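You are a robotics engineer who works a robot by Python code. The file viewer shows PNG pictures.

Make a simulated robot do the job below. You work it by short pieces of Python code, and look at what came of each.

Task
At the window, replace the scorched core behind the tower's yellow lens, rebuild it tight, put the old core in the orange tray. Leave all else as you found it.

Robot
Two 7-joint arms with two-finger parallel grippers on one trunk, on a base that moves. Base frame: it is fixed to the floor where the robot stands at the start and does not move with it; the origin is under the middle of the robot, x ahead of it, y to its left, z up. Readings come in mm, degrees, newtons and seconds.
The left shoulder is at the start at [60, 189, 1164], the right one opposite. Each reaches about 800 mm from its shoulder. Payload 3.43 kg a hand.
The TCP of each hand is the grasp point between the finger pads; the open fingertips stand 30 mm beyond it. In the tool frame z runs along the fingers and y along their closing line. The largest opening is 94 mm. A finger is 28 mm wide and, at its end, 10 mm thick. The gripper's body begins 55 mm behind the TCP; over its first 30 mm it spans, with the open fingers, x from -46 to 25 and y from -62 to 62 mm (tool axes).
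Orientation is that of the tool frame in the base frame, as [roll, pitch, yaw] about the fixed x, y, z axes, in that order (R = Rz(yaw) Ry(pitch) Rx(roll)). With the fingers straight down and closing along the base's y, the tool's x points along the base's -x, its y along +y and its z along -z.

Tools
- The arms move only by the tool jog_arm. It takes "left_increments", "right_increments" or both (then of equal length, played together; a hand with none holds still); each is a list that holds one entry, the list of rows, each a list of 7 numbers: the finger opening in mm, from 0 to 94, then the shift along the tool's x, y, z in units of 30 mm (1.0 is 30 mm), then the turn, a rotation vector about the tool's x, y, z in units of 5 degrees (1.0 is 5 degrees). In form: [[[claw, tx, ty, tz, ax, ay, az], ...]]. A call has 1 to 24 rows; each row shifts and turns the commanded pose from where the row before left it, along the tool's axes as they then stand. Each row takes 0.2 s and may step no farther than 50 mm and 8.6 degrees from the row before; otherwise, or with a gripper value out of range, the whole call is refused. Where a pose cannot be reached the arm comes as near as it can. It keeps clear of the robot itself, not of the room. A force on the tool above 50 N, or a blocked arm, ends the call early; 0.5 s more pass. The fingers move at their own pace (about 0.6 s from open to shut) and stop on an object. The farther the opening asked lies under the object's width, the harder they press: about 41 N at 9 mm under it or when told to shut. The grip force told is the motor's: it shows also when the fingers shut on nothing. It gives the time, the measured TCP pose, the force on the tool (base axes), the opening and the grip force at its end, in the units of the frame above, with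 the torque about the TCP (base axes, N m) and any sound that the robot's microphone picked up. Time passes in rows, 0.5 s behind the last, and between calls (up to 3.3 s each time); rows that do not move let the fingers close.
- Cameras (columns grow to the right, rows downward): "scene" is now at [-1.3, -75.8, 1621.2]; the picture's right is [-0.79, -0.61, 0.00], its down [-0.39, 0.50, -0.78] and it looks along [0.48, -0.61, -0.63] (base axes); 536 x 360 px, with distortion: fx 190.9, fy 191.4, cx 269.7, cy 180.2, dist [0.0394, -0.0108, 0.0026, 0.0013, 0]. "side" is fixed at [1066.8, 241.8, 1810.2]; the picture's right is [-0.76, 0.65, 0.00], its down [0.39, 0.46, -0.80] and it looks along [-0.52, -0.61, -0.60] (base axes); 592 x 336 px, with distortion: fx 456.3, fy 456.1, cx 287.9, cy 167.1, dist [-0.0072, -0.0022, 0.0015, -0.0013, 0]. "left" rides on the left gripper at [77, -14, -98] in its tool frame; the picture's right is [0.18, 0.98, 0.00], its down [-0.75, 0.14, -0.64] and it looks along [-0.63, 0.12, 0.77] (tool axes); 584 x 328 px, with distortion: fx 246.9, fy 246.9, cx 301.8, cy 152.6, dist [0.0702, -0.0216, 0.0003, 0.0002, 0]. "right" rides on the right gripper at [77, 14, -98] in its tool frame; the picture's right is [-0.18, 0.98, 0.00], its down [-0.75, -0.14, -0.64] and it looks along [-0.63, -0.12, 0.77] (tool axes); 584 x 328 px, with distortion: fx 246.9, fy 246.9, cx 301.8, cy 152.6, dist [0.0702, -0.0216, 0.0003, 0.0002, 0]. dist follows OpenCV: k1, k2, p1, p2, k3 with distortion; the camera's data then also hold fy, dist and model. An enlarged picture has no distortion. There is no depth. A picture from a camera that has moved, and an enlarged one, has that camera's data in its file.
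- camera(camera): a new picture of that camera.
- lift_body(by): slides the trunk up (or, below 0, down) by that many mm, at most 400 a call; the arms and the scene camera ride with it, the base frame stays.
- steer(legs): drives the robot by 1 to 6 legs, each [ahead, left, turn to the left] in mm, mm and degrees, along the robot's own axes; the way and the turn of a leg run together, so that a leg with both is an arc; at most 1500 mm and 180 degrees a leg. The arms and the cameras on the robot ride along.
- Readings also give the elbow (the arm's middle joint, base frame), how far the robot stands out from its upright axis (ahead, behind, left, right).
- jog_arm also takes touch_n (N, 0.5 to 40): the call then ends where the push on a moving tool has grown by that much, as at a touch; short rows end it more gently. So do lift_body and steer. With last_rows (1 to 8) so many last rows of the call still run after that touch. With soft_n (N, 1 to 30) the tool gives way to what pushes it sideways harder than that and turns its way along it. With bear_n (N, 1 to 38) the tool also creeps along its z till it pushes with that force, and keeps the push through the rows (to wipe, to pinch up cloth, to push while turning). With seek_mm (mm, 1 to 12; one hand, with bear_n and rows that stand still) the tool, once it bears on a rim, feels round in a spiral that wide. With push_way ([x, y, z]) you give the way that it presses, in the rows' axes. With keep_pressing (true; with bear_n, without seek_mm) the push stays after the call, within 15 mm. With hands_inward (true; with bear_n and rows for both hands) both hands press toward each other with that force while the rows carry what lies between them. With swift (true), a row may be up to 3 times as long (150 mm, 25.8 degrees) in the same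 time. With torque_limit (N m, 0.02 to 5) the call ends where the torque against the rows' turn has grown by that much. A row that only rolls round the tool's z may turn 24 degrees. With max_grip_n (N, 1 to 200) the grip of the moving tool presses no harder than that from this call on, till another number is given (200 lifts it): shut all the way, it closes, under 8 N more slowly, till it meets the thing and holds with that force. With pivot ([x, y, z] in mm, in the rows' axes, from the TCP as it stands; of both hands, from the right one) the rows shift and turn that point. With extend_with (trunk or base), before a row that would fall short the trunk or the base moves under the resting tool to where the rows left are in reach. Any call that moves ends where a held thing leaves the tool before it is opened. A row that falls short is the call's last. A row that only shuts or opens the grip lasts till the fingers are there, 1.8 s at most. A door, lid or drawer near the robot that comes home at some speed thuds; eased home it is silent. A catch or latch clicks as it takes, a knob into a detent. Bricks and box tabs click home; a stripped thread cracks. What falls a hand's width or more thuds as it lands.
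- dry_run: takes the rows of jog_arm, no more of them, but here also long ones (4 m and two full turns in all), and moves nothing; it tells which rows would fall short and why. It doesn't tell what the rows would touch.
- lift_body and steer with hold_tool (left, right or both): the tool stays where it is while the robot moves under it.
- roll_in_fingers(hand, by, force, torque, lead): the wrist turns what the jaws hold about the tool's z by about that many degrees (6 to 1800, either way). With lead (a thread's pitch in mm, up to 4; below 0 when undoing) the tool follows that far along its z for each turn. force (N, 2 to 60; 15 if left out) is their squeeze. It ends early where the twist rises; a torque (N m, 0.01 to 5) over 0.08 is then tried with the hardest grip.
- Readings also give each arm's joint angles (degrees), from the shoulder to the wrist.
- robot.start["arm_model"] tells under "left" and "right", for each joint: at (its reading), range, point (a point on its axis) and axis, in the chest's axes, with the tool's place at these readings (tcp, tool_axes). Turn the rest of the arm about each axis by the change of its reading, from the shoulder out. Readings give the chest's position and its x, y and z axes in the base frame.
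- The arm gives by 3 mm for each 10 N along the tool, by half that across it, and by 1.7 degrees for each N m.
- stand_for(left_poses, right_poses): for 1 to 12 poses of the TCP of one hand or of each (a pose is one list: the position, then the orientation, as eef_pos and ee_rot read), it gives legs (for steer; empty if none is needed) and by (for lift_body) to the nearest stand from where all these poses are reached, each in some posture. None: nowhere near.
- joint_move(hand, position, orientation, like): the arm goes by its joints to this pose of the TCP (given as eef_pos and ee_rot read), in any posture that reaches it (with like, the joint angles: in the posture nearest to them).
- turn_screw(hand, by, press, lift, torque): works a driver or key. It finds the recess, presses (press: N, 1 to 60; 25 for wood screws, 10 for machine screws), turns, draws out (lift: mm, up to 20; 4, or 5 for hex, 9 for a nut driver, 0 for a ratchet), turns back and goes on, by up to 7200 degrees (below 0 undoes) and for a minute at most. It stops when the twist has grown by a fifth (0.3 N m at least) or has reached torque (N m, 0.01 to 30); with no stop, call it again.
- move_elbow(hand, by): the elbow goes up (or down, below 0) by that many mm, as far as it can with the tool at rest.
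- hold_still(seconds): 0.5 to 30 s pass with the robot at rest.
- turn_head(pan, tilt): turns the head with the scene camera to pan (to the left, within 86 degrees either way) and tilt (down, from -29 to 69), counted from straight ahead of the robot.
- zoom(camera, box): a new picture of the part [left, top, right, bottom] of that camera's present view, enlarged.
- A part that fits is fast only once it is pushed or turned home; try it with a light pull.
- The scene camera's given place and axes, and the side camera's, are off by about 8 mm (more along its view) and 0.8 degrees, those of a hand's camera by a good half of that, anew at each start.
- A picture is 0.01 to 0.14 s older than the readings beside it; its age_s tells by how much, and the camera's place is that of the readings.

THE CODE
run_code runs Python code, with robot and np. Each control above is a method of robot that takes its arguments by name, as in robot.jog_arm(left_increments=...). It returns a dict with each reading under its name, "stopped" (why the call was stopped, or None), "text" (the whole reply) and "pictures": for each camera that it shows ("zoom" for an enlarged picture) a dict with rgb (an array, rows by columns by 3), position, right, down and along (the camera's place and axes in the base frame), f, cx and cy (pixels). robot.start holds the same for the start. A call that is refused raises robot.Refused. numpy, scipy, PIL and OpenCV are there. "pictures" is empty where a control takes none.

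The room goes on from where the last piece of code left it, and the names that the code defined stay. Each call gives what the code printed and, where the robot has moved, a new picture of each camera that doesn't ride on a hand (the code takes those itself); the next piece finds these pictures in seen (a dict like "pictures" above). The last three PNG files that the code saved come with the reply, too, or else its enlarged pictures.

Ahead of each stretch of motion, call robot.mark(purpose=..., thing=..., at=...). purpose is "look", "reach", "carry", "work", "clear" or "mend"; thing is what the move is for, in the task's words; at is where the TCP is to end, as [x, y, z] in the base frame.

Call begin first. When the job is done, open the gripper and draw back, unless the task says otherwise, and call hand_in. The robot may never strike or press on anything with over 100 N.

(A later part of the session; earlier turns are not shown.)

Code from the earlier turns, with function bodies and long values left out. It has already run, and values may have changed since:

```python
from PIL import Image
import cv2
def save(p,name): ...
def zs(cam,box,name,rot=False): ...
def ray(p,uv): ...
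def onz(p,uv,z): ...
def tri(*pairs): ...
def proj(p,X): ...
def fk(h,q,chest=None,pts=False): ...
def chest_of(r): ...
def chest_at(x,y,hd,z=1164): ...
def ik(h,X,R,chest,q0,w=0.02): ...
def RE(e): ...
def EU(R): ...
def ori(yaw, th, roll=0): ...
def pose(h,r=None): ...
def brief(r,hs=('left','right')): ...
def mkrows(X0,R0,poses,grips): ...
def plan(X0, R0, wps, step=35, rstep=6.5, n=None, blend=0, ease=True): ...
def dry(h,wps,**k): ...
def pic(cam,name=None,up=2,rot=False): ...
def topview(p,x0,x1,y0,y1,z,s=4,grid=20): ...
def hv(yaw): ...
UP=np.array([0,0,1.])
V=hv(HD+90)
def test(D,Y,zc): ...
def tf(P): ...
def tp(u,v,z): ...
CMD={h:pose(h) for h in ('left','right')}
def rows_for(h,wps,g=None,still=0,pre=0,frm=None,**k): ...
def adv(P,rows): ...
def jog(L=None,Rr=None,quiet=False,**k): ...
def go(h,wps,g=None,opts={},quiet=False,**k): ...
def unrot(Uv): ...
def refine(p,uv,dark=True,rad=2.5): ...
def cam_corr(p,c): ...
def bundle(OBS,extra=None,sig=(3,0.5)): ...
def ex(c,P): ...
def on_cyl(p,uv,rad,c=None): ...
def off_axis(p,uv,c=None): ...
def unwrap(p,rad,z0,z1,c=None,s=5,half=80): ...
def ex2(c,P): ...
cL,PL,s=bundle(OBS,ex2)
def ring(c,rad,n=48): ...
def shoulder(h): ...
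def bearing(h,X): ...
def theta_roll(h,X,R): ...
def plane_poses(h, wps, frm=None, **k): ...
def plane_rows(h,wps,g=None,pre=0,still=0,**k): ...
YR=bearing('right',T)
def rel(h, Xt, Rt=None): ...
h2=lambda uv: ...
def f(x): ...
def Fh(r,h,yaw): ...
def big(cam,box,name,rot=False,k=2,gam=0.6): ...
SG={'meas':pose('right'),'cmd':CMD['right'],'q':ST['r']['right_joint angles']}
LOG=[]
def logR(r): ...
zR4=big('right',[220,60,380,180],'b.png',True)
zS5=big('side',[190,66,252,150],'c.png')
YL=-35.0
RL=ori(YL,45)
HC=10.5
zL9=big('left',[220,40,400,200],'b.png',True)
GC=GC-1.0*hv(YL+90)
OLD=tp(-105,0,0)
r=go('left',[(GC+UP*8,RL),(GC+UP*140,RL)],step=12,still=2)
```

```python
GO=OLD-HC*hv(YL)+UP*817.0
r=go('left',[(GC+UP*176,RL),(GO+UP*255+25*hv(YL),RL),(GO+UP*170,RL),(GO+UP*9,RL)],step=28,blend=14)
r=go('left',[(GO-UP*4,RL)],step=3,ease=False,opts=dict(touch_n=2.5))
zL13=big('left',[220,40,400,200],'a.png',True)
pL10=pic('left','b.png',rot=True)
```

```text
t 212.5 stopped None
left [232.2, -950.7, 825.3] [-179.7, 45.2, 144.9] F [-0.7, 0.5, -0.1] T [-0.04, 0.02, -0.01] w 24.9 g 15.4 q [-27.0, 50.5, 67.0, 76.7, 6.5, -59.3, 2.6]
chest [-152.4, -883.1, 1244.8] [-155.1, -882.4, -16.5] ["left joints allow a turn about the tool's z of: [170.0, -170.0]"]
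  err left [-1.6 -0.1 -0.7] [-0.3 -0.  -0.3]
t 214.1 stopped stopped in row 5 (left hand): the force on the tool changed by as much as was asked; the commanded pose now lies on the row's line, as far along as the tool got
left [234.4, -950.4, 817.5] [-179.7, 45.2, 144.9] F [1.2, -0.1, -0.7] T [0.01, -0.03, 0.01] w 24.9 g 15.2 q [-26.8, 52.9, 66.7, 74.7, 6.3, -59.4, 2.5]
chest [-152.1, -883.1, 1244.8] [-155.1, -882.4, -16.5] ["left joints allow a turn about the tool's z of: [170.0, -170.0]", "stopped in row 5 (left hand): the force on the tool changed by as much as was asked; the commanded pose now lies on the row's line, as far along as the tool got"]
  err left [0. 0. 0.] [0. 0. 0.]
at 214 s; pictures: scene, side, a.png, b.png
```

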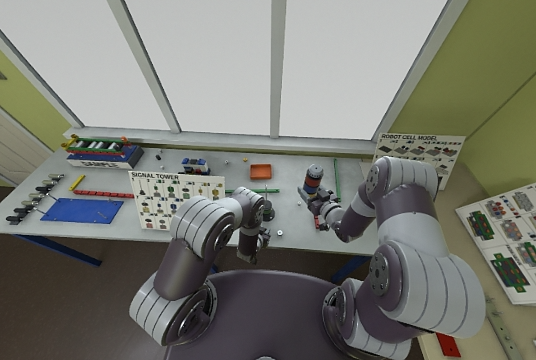

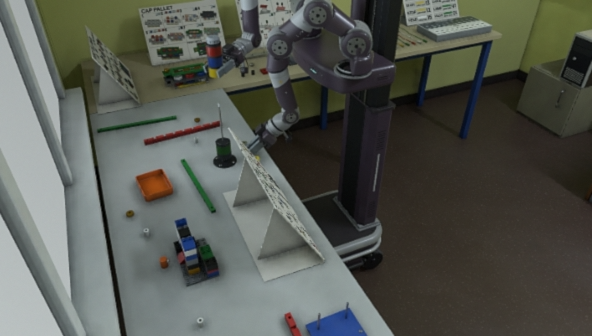

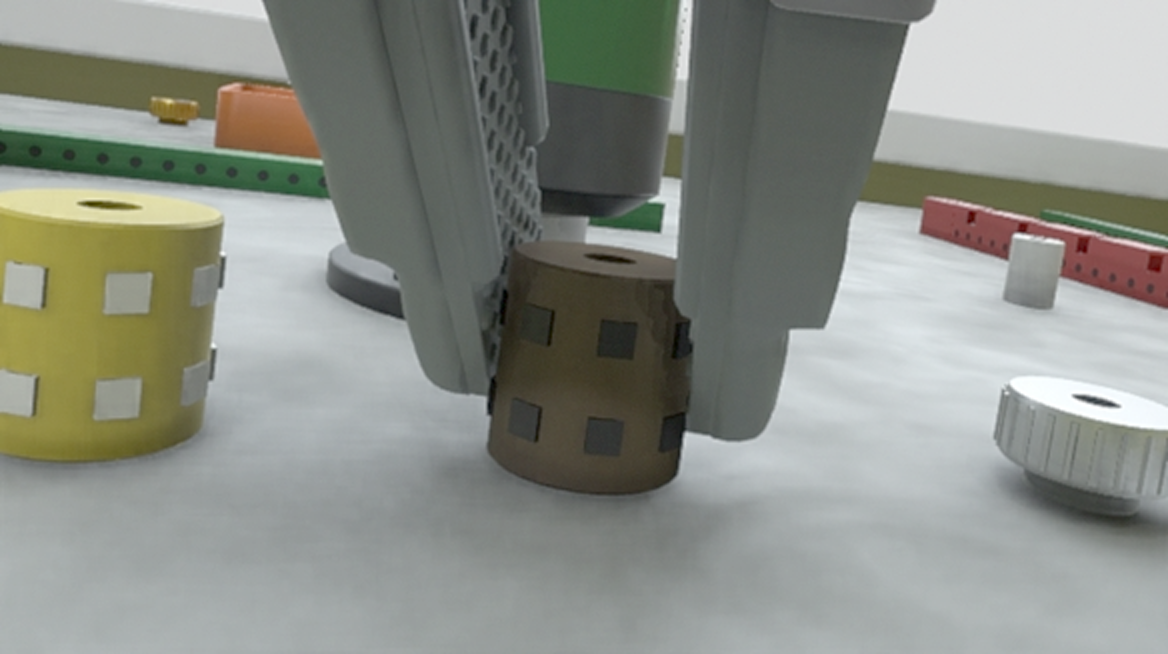

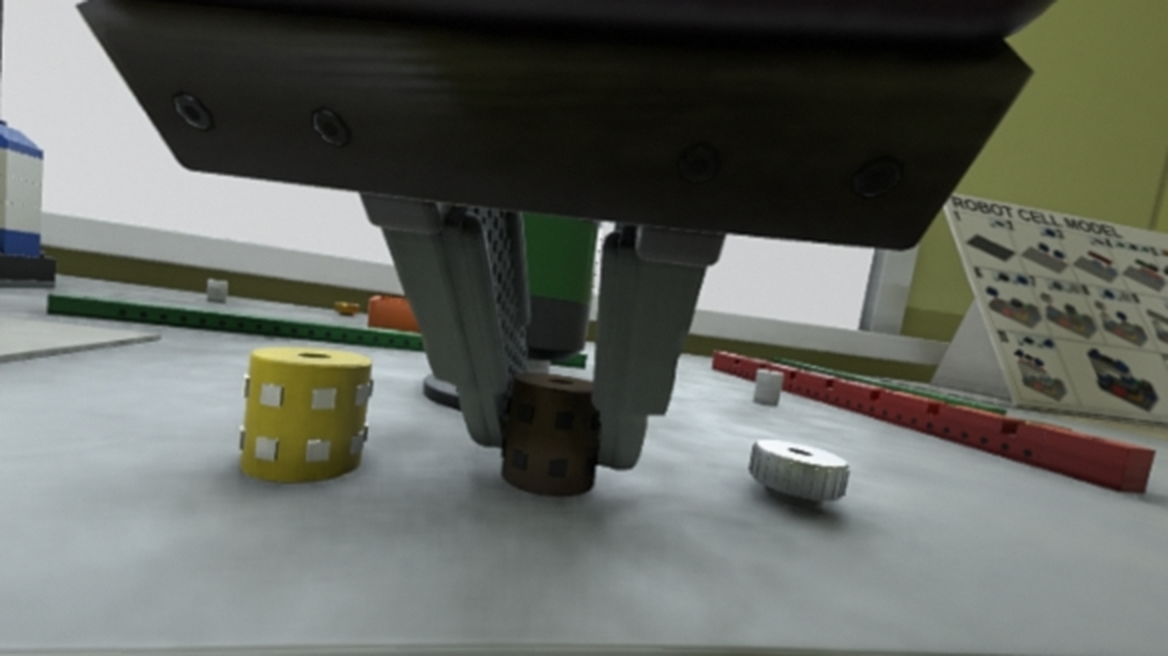

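```python
GO[2]=817.5; CMD['left']=(GO.copy(),RL)
NEW=np.array([260.3,-897.4,0]); GN=NEW-HC*hv(YL)+UP*817.5
print('new by camera',onz(cam_corr(zL13,cL),(583-(109-.5)/2,326-(205-.5)/2),808.5),'old by camera',onz(cam_corr(zL13,cL),(583-(610-.5)/2,326-(258-.5)/2),808.5),OLD)
robot.mark(purpose='reach',thing='new yellow core',at=[float(a) for a in GN])
r=go('left',[(GO+UP*40-6*hv(YL),RL),(GN+UP*40-6*hv(YL),RL),(GN,RL)],g=42,pre=2,step=17,blend=8,still=1)
zL14=big('left',[220,40,400,200],'a.png',True)
```

```text
new by camera [ 249.3 -898.2  808.5] old by camera [ 235.1 -952.5  808.5] [ 242.4 -956.6    0. ]
t 217.3 stopped None
left [252.0, -891.0, 816.0] [-179.7, 45.1, 144.9] F [0.1, 0.1, 0.4] T [0.05, 0.01, -0.01] w 41.6 g 0.0 q [-10.2, 52.1, 69.1, 76.1, -7.1, -62.3, -2.7]
chest [-150.2, -884.1, 1244.9] [-155.1, -882.4, -16.5] ["left joints allow a turn about the tool's z of: [170.0, -170.0]"]
  err left [ 0.3  0.4 -1.5] [-0.2  0.  -0.3]
at 217 s; pictures: scene, side, a.png
```

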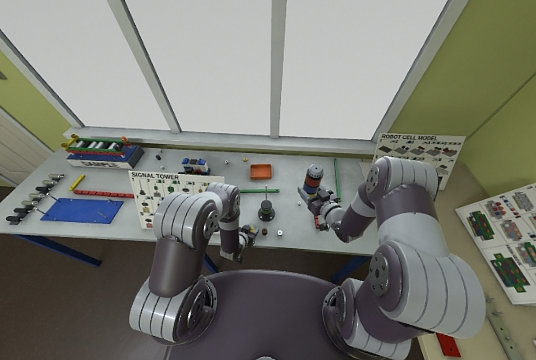

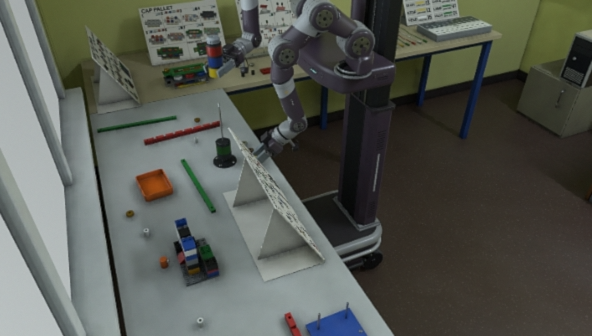

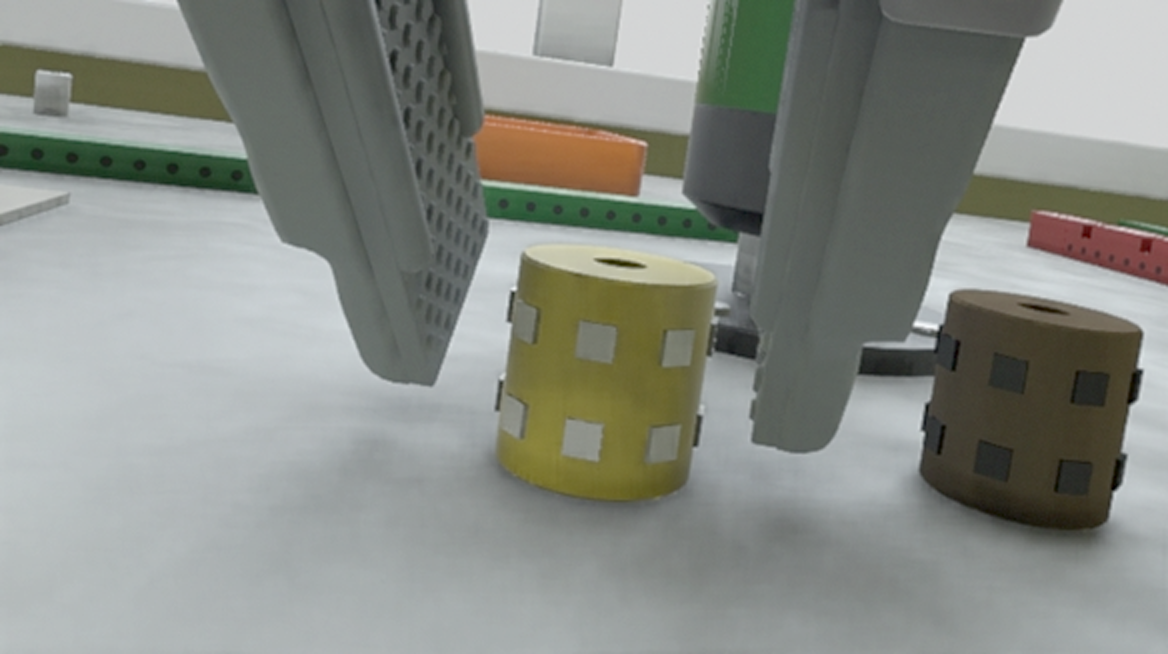

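```python
GN=GN-1.2*hv(YL+90)-0.3*UP
r=jog(rows_for('left',[(GN,RL)],g=0,n=1,still=4),max_grip_n=18)
zL15=big('left',[220,40,400,200],'a.png',True)
a=cv2.cvtColor(zL15['rgb'],cv2.COLOR_RGB2GRAY);b=cv2.cvtColor(zL13['rgb'],cv2.COLOR_RGB2GRAY)
ov=np.dstack([a,np.clip(b*1.3,0,255).astype(np.uint8),a])[::-1,::-1]
Image.fromarray(cv2.resize(np.ascontiguousarray(ov[100:270,220:370]),None,fx=5,fy=5,interpolation=cv2.INTER_CUBIC)).save('b.png')
```

```text
t 218.6 stopped None
left [251.4, -892.2, 816.6] [-179.8, 45.3, 144.6] F [0.4, -0.2, 0.5] T [0.02, 0.0, 0.01] w 25.1 g 15.0 q [-10.7, 52.3, 69.1, 75.9, -6.6, -62.5, -2.6]
chest [-150.2, -884.2, 1244.9] [-155.1, -882.4, -16.5] ["left joints allow a turn about the tool's z of: [170.0, -170.0]"]
  err left [ 0.4  0.2 -0.6] [-0.3 -0.2 -0.5]
at 219 s; pictures: scene, side, a.png, b.png
```

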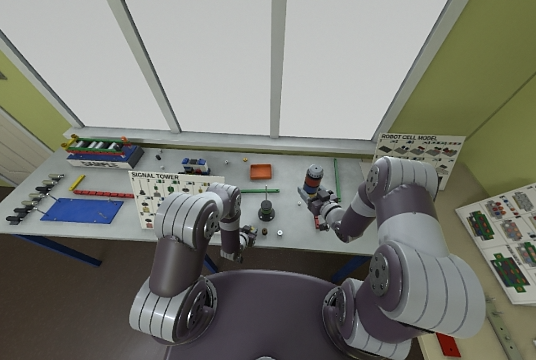

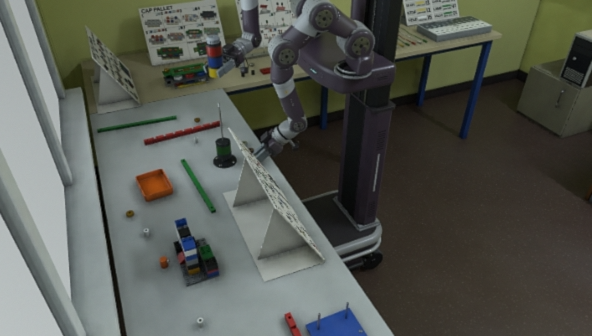

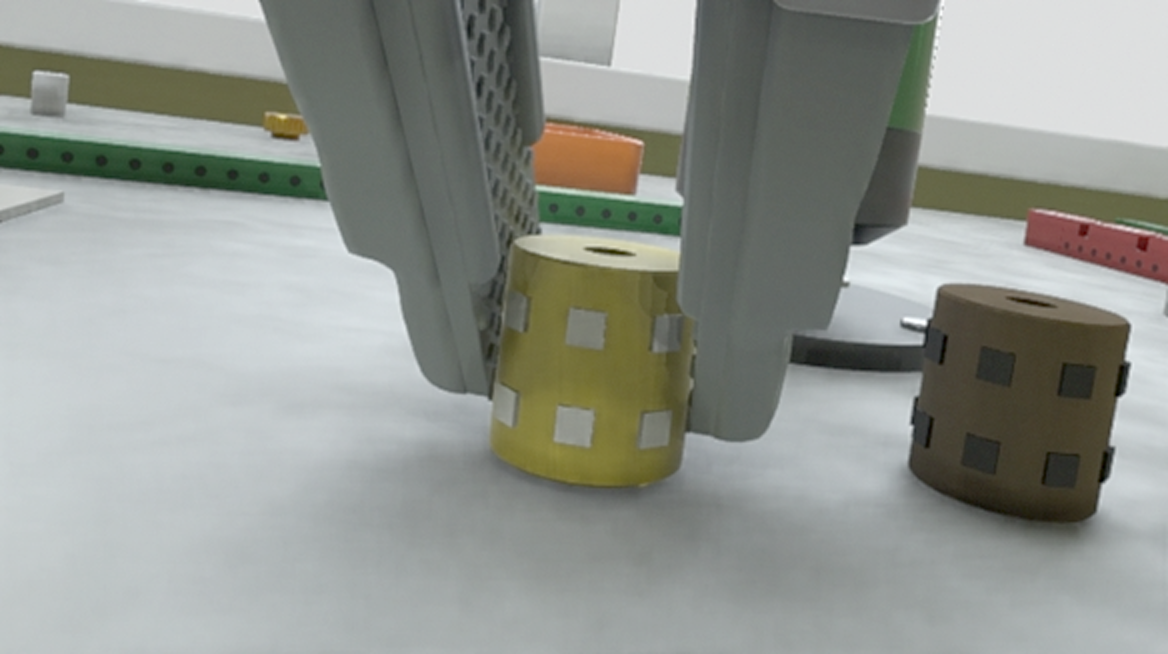

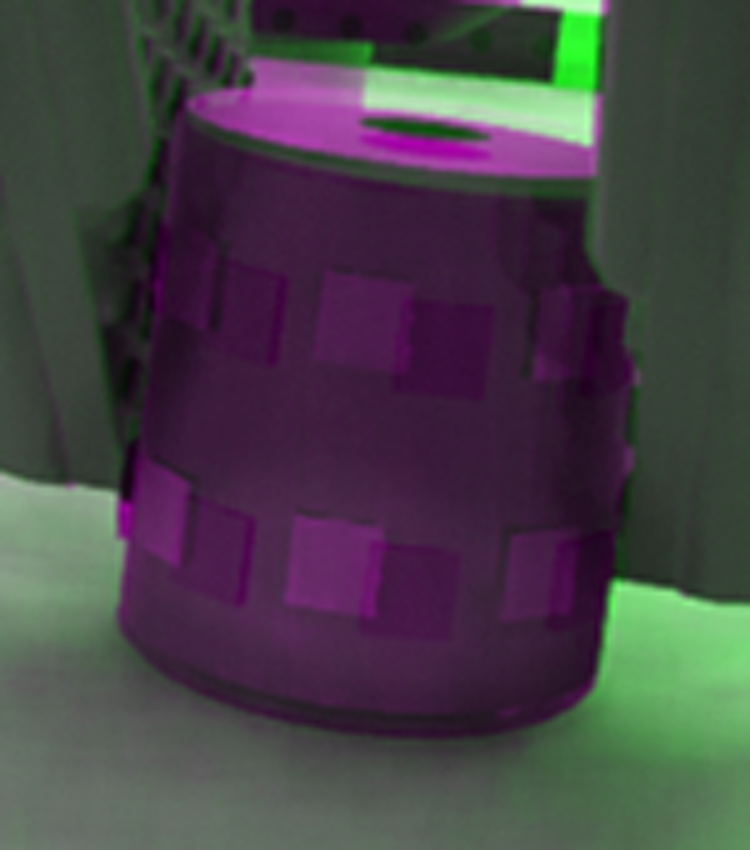

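```python
robot.mark(purpose='carry',thing='new yellow core',at=[float(a) for a in GC])
r=go('left',[(GN+UP*160,RL),(GN+UP*262+20*hv(YL)-12*V,RL),(GC+UP*178,RL),(GC+UP*165,RL)],step=28,blend=14,still=2)
zL16=big('left',[220,40,400,200],'a.png',True)
zS9=big('side',[196,70,262,130],'b.png')
zR7=big('right',[400,0,540,110],'c.png',True)
```

```text
t 222.1 stopped None
left [331.7, -982.1, 1074.7] [-179.8, 45.3, 144.7] F [0.7, -0.2, -0.5] T [-0.03, 0.0, 0.03] w 25.0 g 14.9 q [-18.5, 11.7, 44.0, 103.8, -0.8, -24.9, 0.6]
chest [-150.4, -884.2, 1244.9] [-155.1, -882.4, -16.5] ["left joints allow a turn about the tool's z of: [170.0, -170.0]"]
  err left [-1.9 -0.  -0.8] [-0.3 -0.2 -0.4]
at 222 s; pictures: scene, side, a.png, b.png, c.png
```

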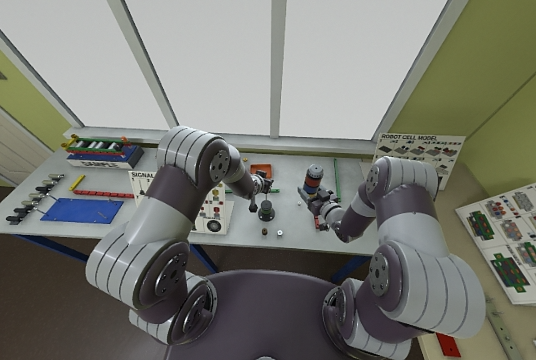

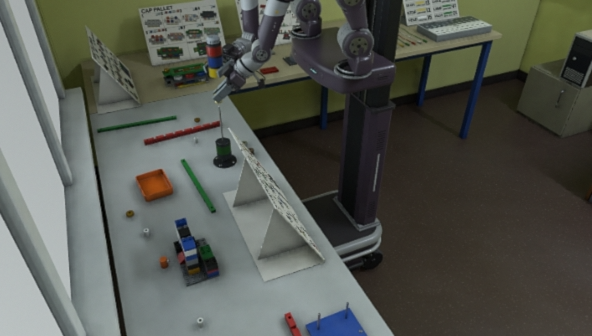

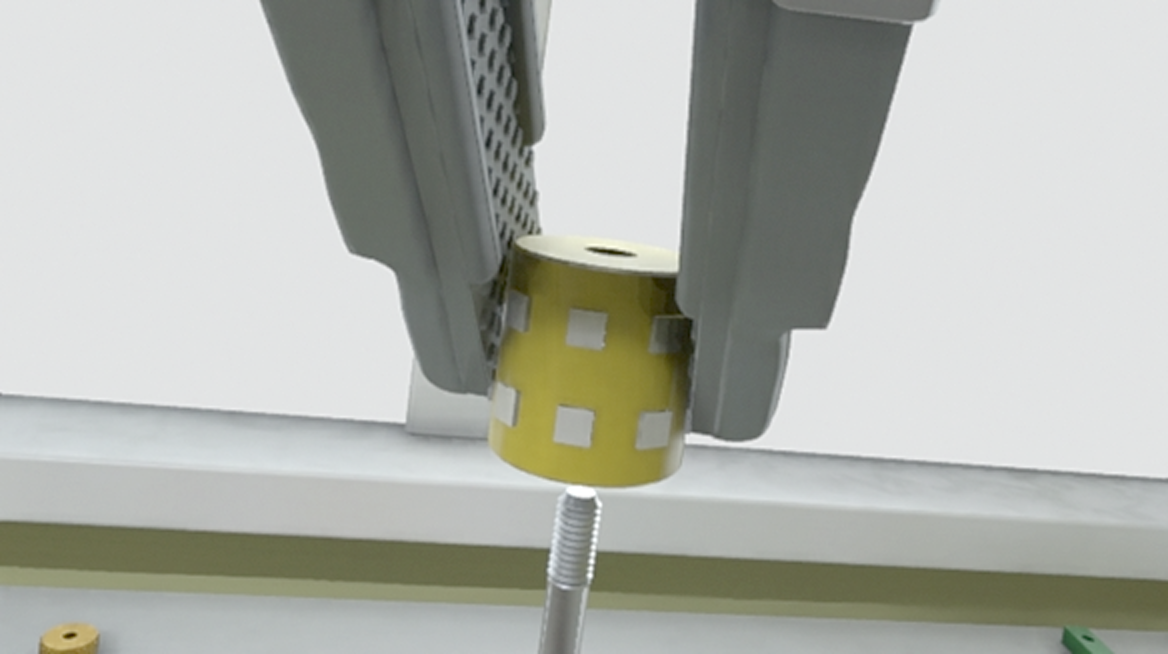

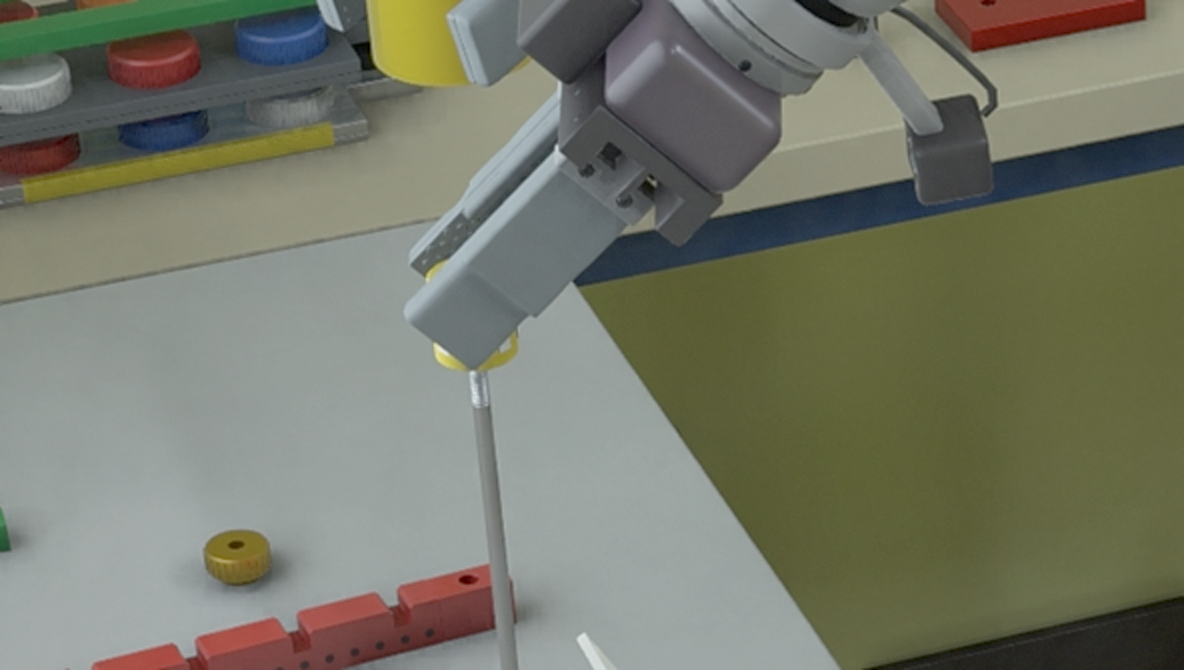

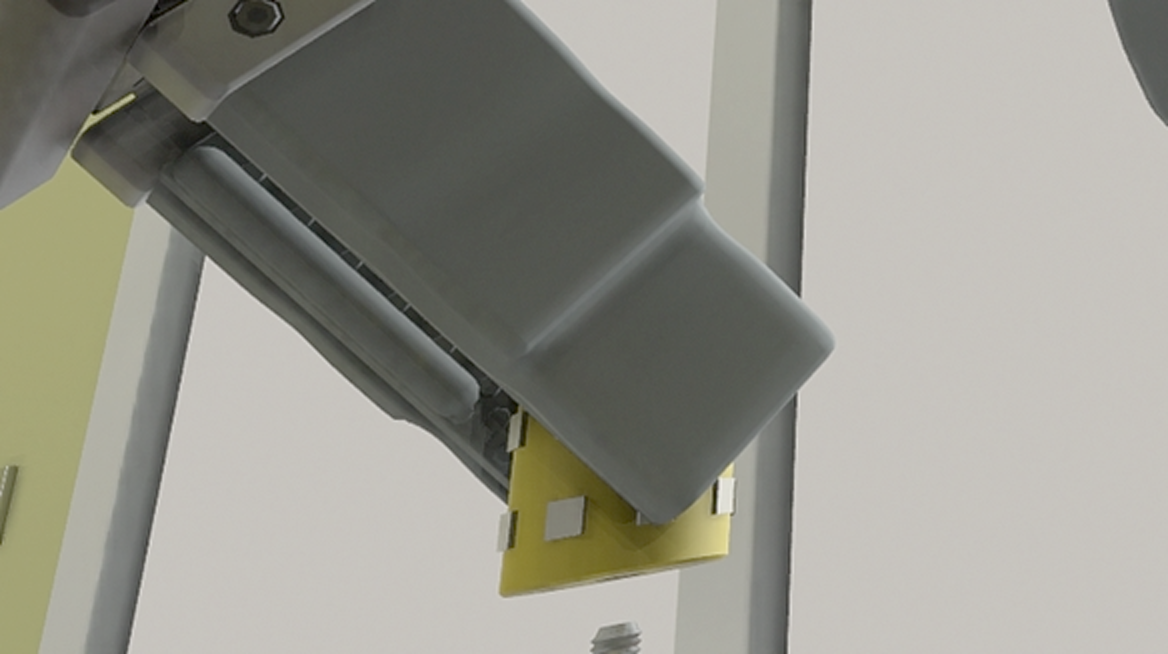

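```python
GC2=GC+0.4*hv(YL)
ps=[(GC2+UP*z,RL) for z in (162,159,156,152,147,140,130,118,106,94,82,70,58,46,34,22,12,6,3,1,-1,-3,-5)]
rl=mkrows(*CMD['left'],ps,[0]*len(ps))
r=jog(rl,touch_n=4)
zL17=big('left',[220,40,400,200],'a.png',True)
```

```text
t 230.1 stopped stopped in row 22 (left hand): the force on the tool changed by as much as was asked; the commanded pose now lies on the row's line, as far along as the tool got
left [334.4, -982.7, 911.1] [-179.9, 45.3, 144.6] F [-0.5, 0.2, -0.5] T [-0.02, 0.02, -0.03] w 25.0 g 14.9 q [-18.5, 40.7, 51.9, 83.8, -0.6, -41.7, 0.2]
chest [-150.1, -884.5, 1244.9] [-155.1, -882.4, -16.5] ["left joints allow a turn about the tool's z of: [170.0, -170.0]", "stopped in row 22 (left hand): the force on the tool changed by as much as was asked; the commanded pose now lies on the row's line, as far along as the tool got"]
  err left [0. 0. 0.] [0. 0. 0.]
at 230 s; pictures: scene, side, a.png
```

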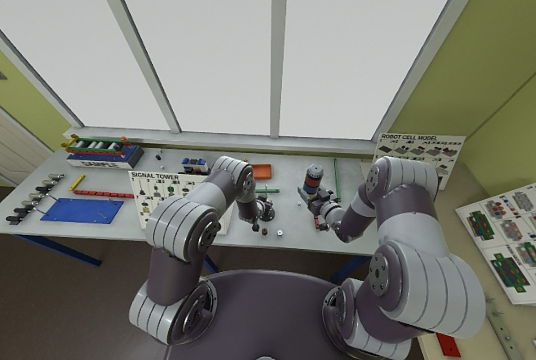

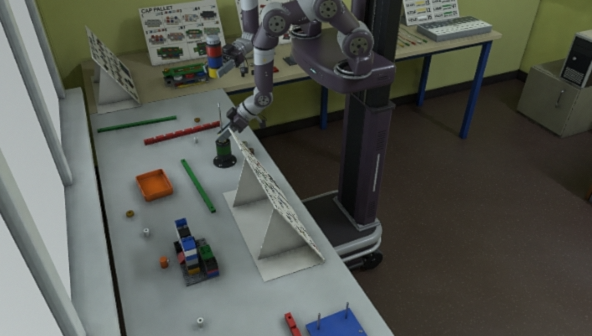

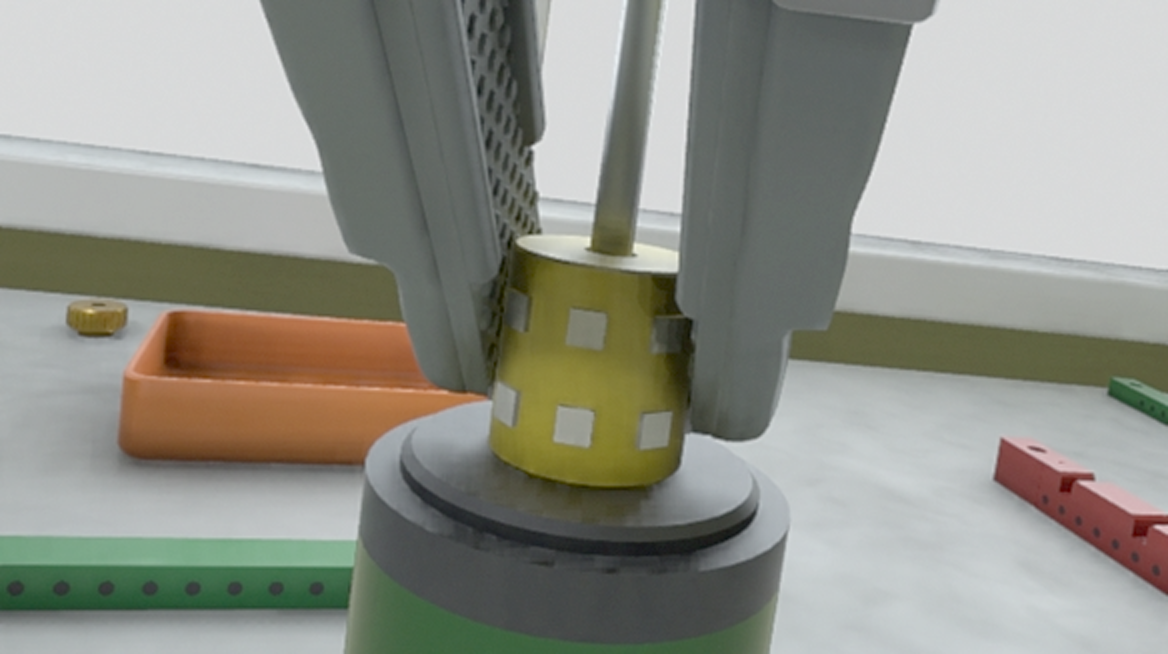

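```python
CMD['left']=(np.array([GC2[0],GC2[1],910.5]),RL)
X=CMD['left'][0]; W=tp(-135,100,990)
Xc,Rc=SG['cmd']
n=22
rl=rows_for('left',[(X-50*hv(YL)+UP*14,RL),(W,ori(-38,45))],g=46,pre=2,n=8,blend=20,still=n-10)
rr=rows_for('right',[(Xc+UP*188,Rc),(Xc+UP*170,Rc)],g=0,pre=5,n=15,step=15,blend=8,still=2)
t=robot.dry_run(left_increments=[rl],right_increments=[rr])['text']; print(t); assert 'every row' in t
robot.mark(purpose='carry',thing='yellow lens with the tiers above it',at=[float(a) for a in Xc])
r=jog(rl,rr)
zR8=big('right',[220,60,380,180],'a.png',True)
pL11=pic('left','b.png',rot=True)
zS10=big('side',[190,66,252,150],'c.png')
```

```text
every row is in reach
t 235.7 stopped None
left [245.0, -850.6, 989.5] [-179.9, 45.0, 141.5] F [0.3, -0.5, -0.1] T [-0.03, 0.0, 0.03] w 46.2 g 0.1 q [2.4, 13.5, 61.6, 117.0, -20.6, -56.4, -6.0]
right [340.3, -986.8, 1067.0] [-179.1, 75.2, -168.2] F [0.3, 0.3, -2.0] T [0.0, -0.01, -0.01] w 59.0 g 19.0 q [-27.1, 21.3, 60.6, 88.9, -0.2, -65.8, -0.2]
chest [-151.1, -882.2, 1245.3] [-155.1, -882.4, -16.5] ["left joints allow a turn about the tool's z of: [170.0, -180.0]", "right joints allow a turn about the tool's z of: [170.0, -170.0]"]
  err left [ 2.1  1.6 -0.5] [-0.1  0.  -0.6]
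  err right [-0.2  2.2 -1.1] [-0.3 -0.2 -0.1]
at 236 s; pictures: scene, side, a.png, b.png, c.png
```

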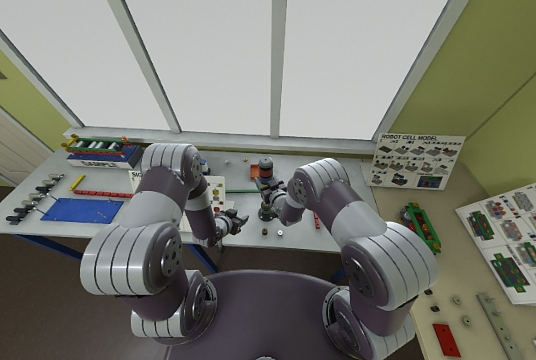

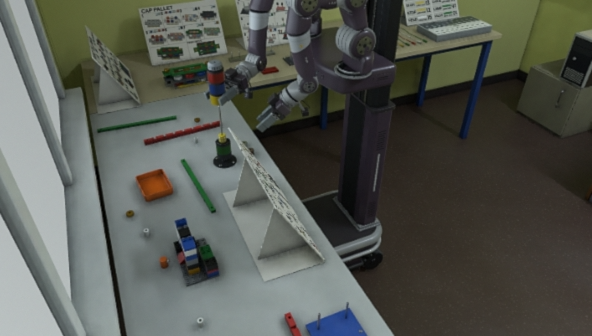

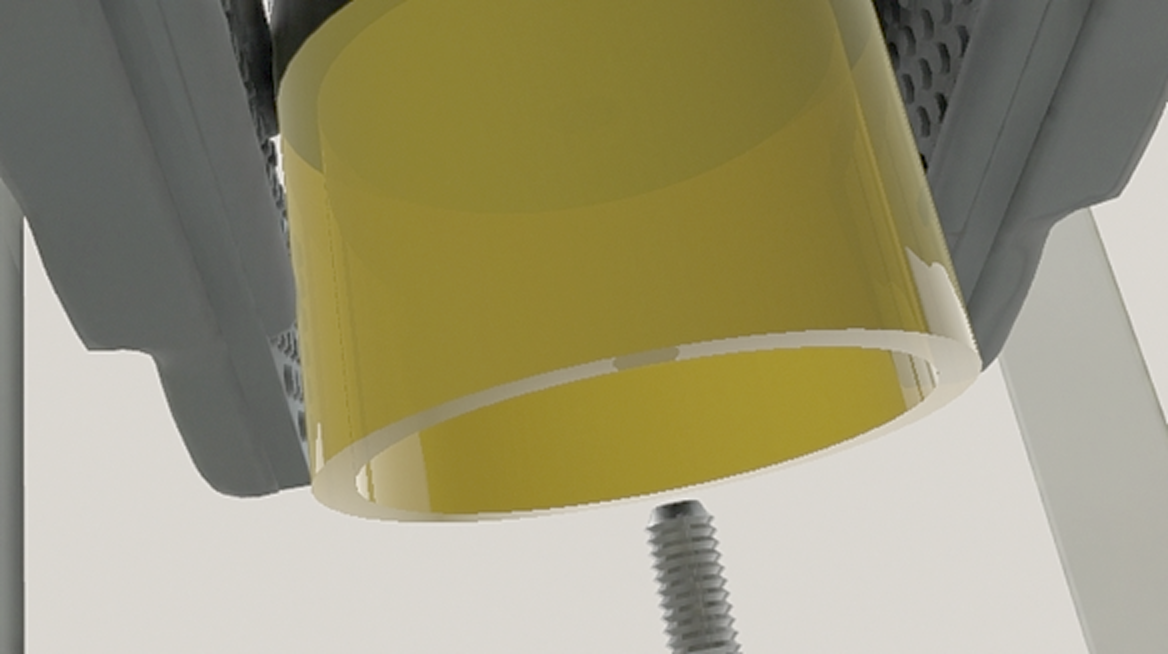

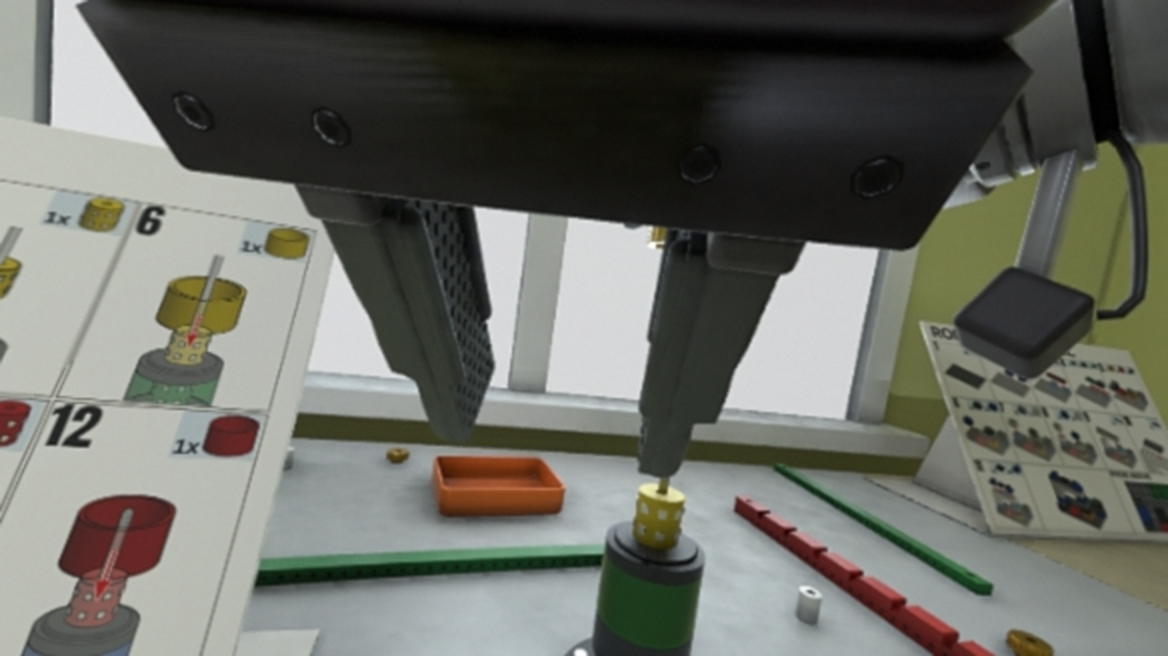

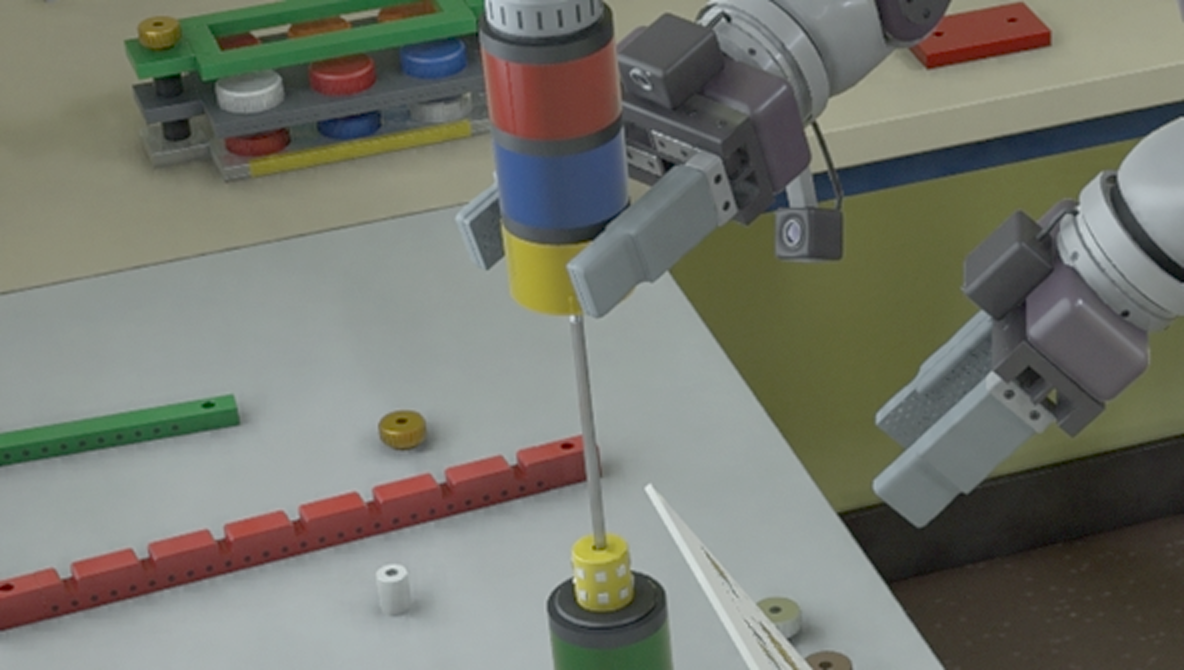

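```python
def gray(z): return cv2.cvtColor(z['rgb'],cv2.COLOR_RGB2GRAY).astype(np.float32)
def track(za,zb,box,guess,rng=8):
    x0,y0,x1,y1=box; t=gray(za)[y0:y1,x0:x1]; gx,gy=int(round(guess[0])),int(round(guess[1]))
    ya=max(0,y0+gy-rng); xa=max(0,x0+gx-rng)
    s=gray(zb)[ya:y1+gy+rng,xa:x1+gx+rng]; m=cv2.matchTemplate(s,t,cv2.TM_CCOEFF_NORMED); j,i=np.unravel_index(m.argmax(),m.shape)
    sub=lambda a,b,c:0.5*(a-c)/(a-2*b+c)
    return np.array([xa+i+sub(*m[j,i-1:i+2])-x0,ya+j+sub(*m[j-1:j+2,i])-y0]),m.max()
def side_off(zb,dz):
    Xr,Rr=LOG[1][0]; P=Xr+Rr@np.array([0,40,15.]); p0=proj(zS5,P)[0]; d=proj(zS5,P+UP*dz)[0]-p0
    m,sc=track(zS5,zb,(288,160,325,205),d)
    n=np.array([d[1],-d[0]])/np.linalg.norm(d); J=np.array([proj(zS5,P+a)[0]-p0 for a in (hv(YR),hv(YR+90))])@n
    return (m-d)@n,J,sc
with np.printoptions(precision=2): print(side_off(zS10,48))
Xs_=Xc-1.1*hv(YR+90)
r=go('right',[(Xs_+UP*160,Rc),(Xs_+UP*138,Rc)],step=6,still=2,opts=dict(touch_n=3)); print(Fh(r,'right',YR))
zR9=big('right',[220,60,380,180],'a.png',True)
zS11=big('side',[190,66,252,150],'c.png')
with np.printoptions(precision=2): print(side_off(zS11,16))
def enh(z):
    g=z['rgb'][::-1,::-1].astype(np.float32)[20:230,230:400,1]; g=cv2.GaussianBlur(g,(0,0),1.0); g=g-cv2.GaussianBlur(g,(0,0),14)
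    return cv2.resize(np.clip(128+g*25,0,255).astype(np.uint8),None,fx=3,fy=3,interpolation=cv2.INTER_CUBIC)
Image.fromarray(np.hstack([enh(zR4),enh(zR9)])).save('b.png')
```

```text
(np.float64(-0.1862452679846565), array([ 0.86, -0.78]), np.float32(0.95662344))
t 237.7 stopped None
right [339.5, -989.5, 1034.4] [-179.1, 75.2, -168.2] F [-0.6, 0.2, -2.4] T [0.01, 0.03, -0.04] w 59.0 g 18.7 q [-26.9, 27.5, 61.7, 84.2, -0.4, -68.6, -0.2]
chest [-151.1, -882.2, 1245.3] [-155.1, -882.4, -16.5] ["right joints allow a turn about the tool's z of: [170.0, -170.0]"]
  err right [-1.2  0.5 -1.7] [-0.3 -0.2 -0.1]
[ 0.2 -0.1 -2.1]
(np.float64(0.2058882015259699), array([ 0.86, -0.78]), np.float32(0.9794002))
at 238 s; pictures: scene, side, a.png, c.png, b.png
```

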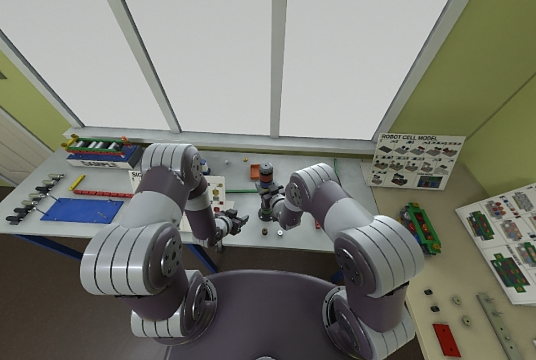

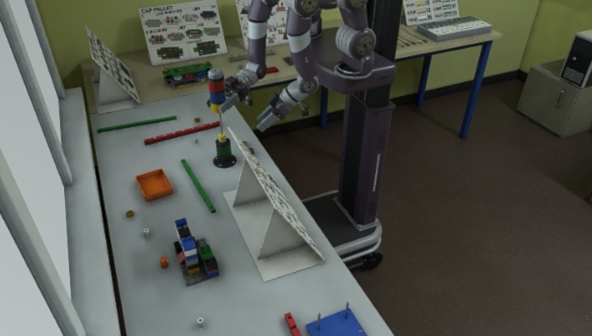

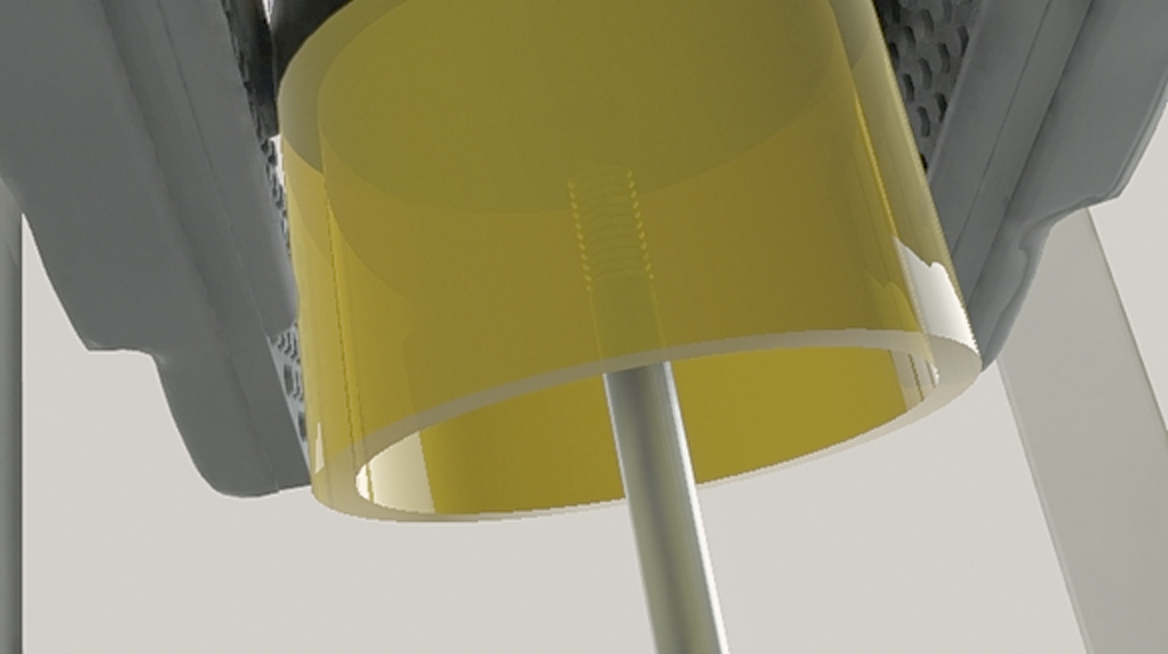

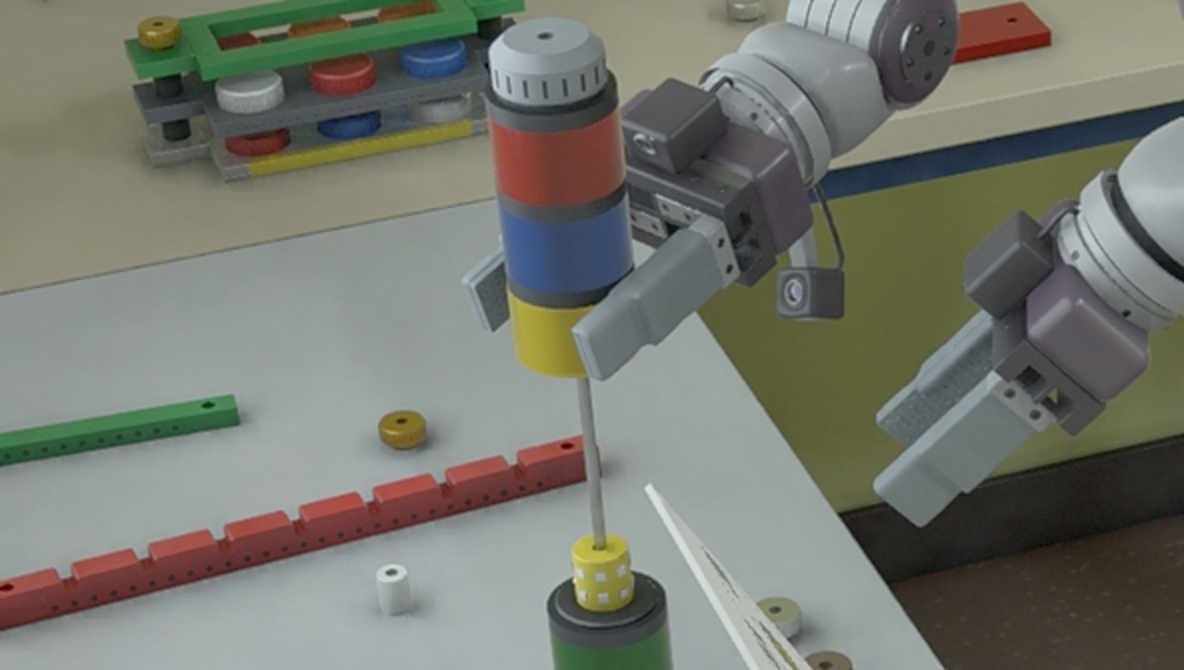

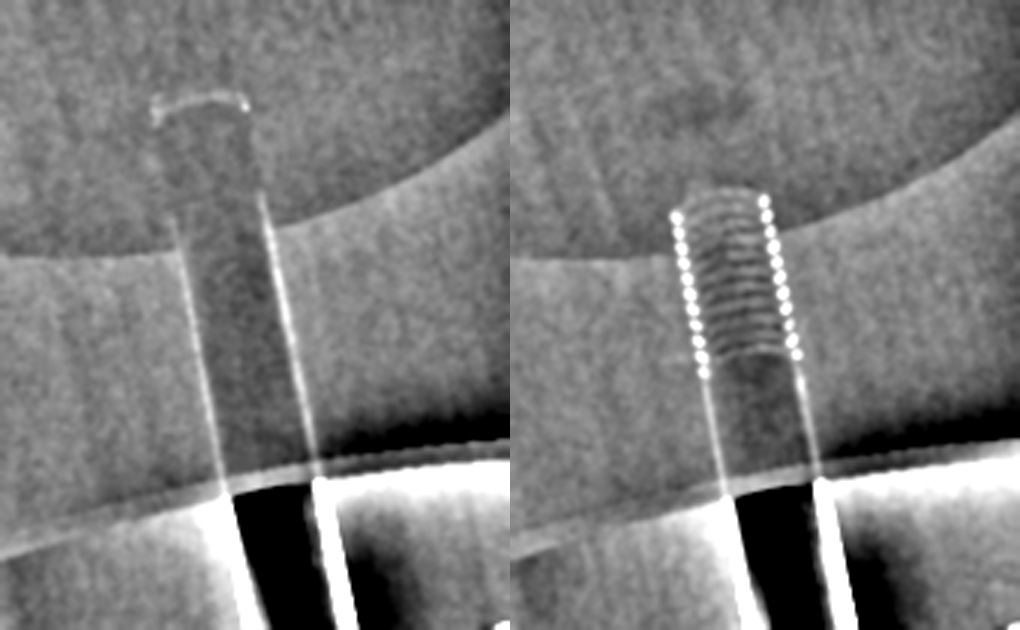

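```python
def lifted(zb,dz):
    # shift of the cap against the finger, compared with the reference picture (mm, up)
    Xr,Rr=LOG[1][0]; Pf=Xr+Rr@np.array([0,40,15.]); Pc=tp(0,0,1140)
    df=proj(zS5,Pf+UP*dz)[0]-proj(zS5,Pf)[0]; dc=proj(zS5,Pc+UP*dz)[0]-proj(zS5,Pc)[0]
    mf,s1=track(zS5,zb,(288,160,325,205),df); mc,s2=track(zS5,zb,(250,30,302,72),dc,rng=14)
    return -((mc-dc)-(mf-df))[1]/1.0,((mc-dc)-(mf-df))[0],s1,s2
r=go('right',[(Xs_+UP*108,Rc)],step=2.5,still=2,opts=dict(touch_n=3)); print(Fh(r,'right',YR))
zS12=big('side',[190,66,252,150],'c.png'); zR10=big('right',[220,60,380,180],'a.png',True)
print(lifted(zS11,16),lifted(zS12,-14))
```

```text
t 241.1 stopped None
right [339.5, -988.7, 1004.9] [-179.1, 75.2, -168.2] F [-0.3, -0.2, -1.9] T [0.03, 0.03, -0.03] w 59.0 g 18.5 q [-26.9, 33.7, 62.4, 79.6, -0.4, -70.8, -0.2]
chest [-151.0, -882.2, 1245.3] [-155.1, -882.4, -16.5] ["right joints allow a turn about the tool's z of: [170.0, -170.0]"]
  err right [-1.2  1.3 -1.2] [-0.3 -0.2 -0.1]
[ 0.3 -0.2 -1.9]
(np.float64(-0.39255783640837194), np.float64(0.07081075613103849), np.float32(0.9794002), np.float32(0.9859615)) (np.float64(0.0049285688705822395), np.float64(0.40710444780256694), np.float32(0.9846474), np.float32(0.97249293))
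at 241 s; pictures: scene, side, c.png, a.png
```

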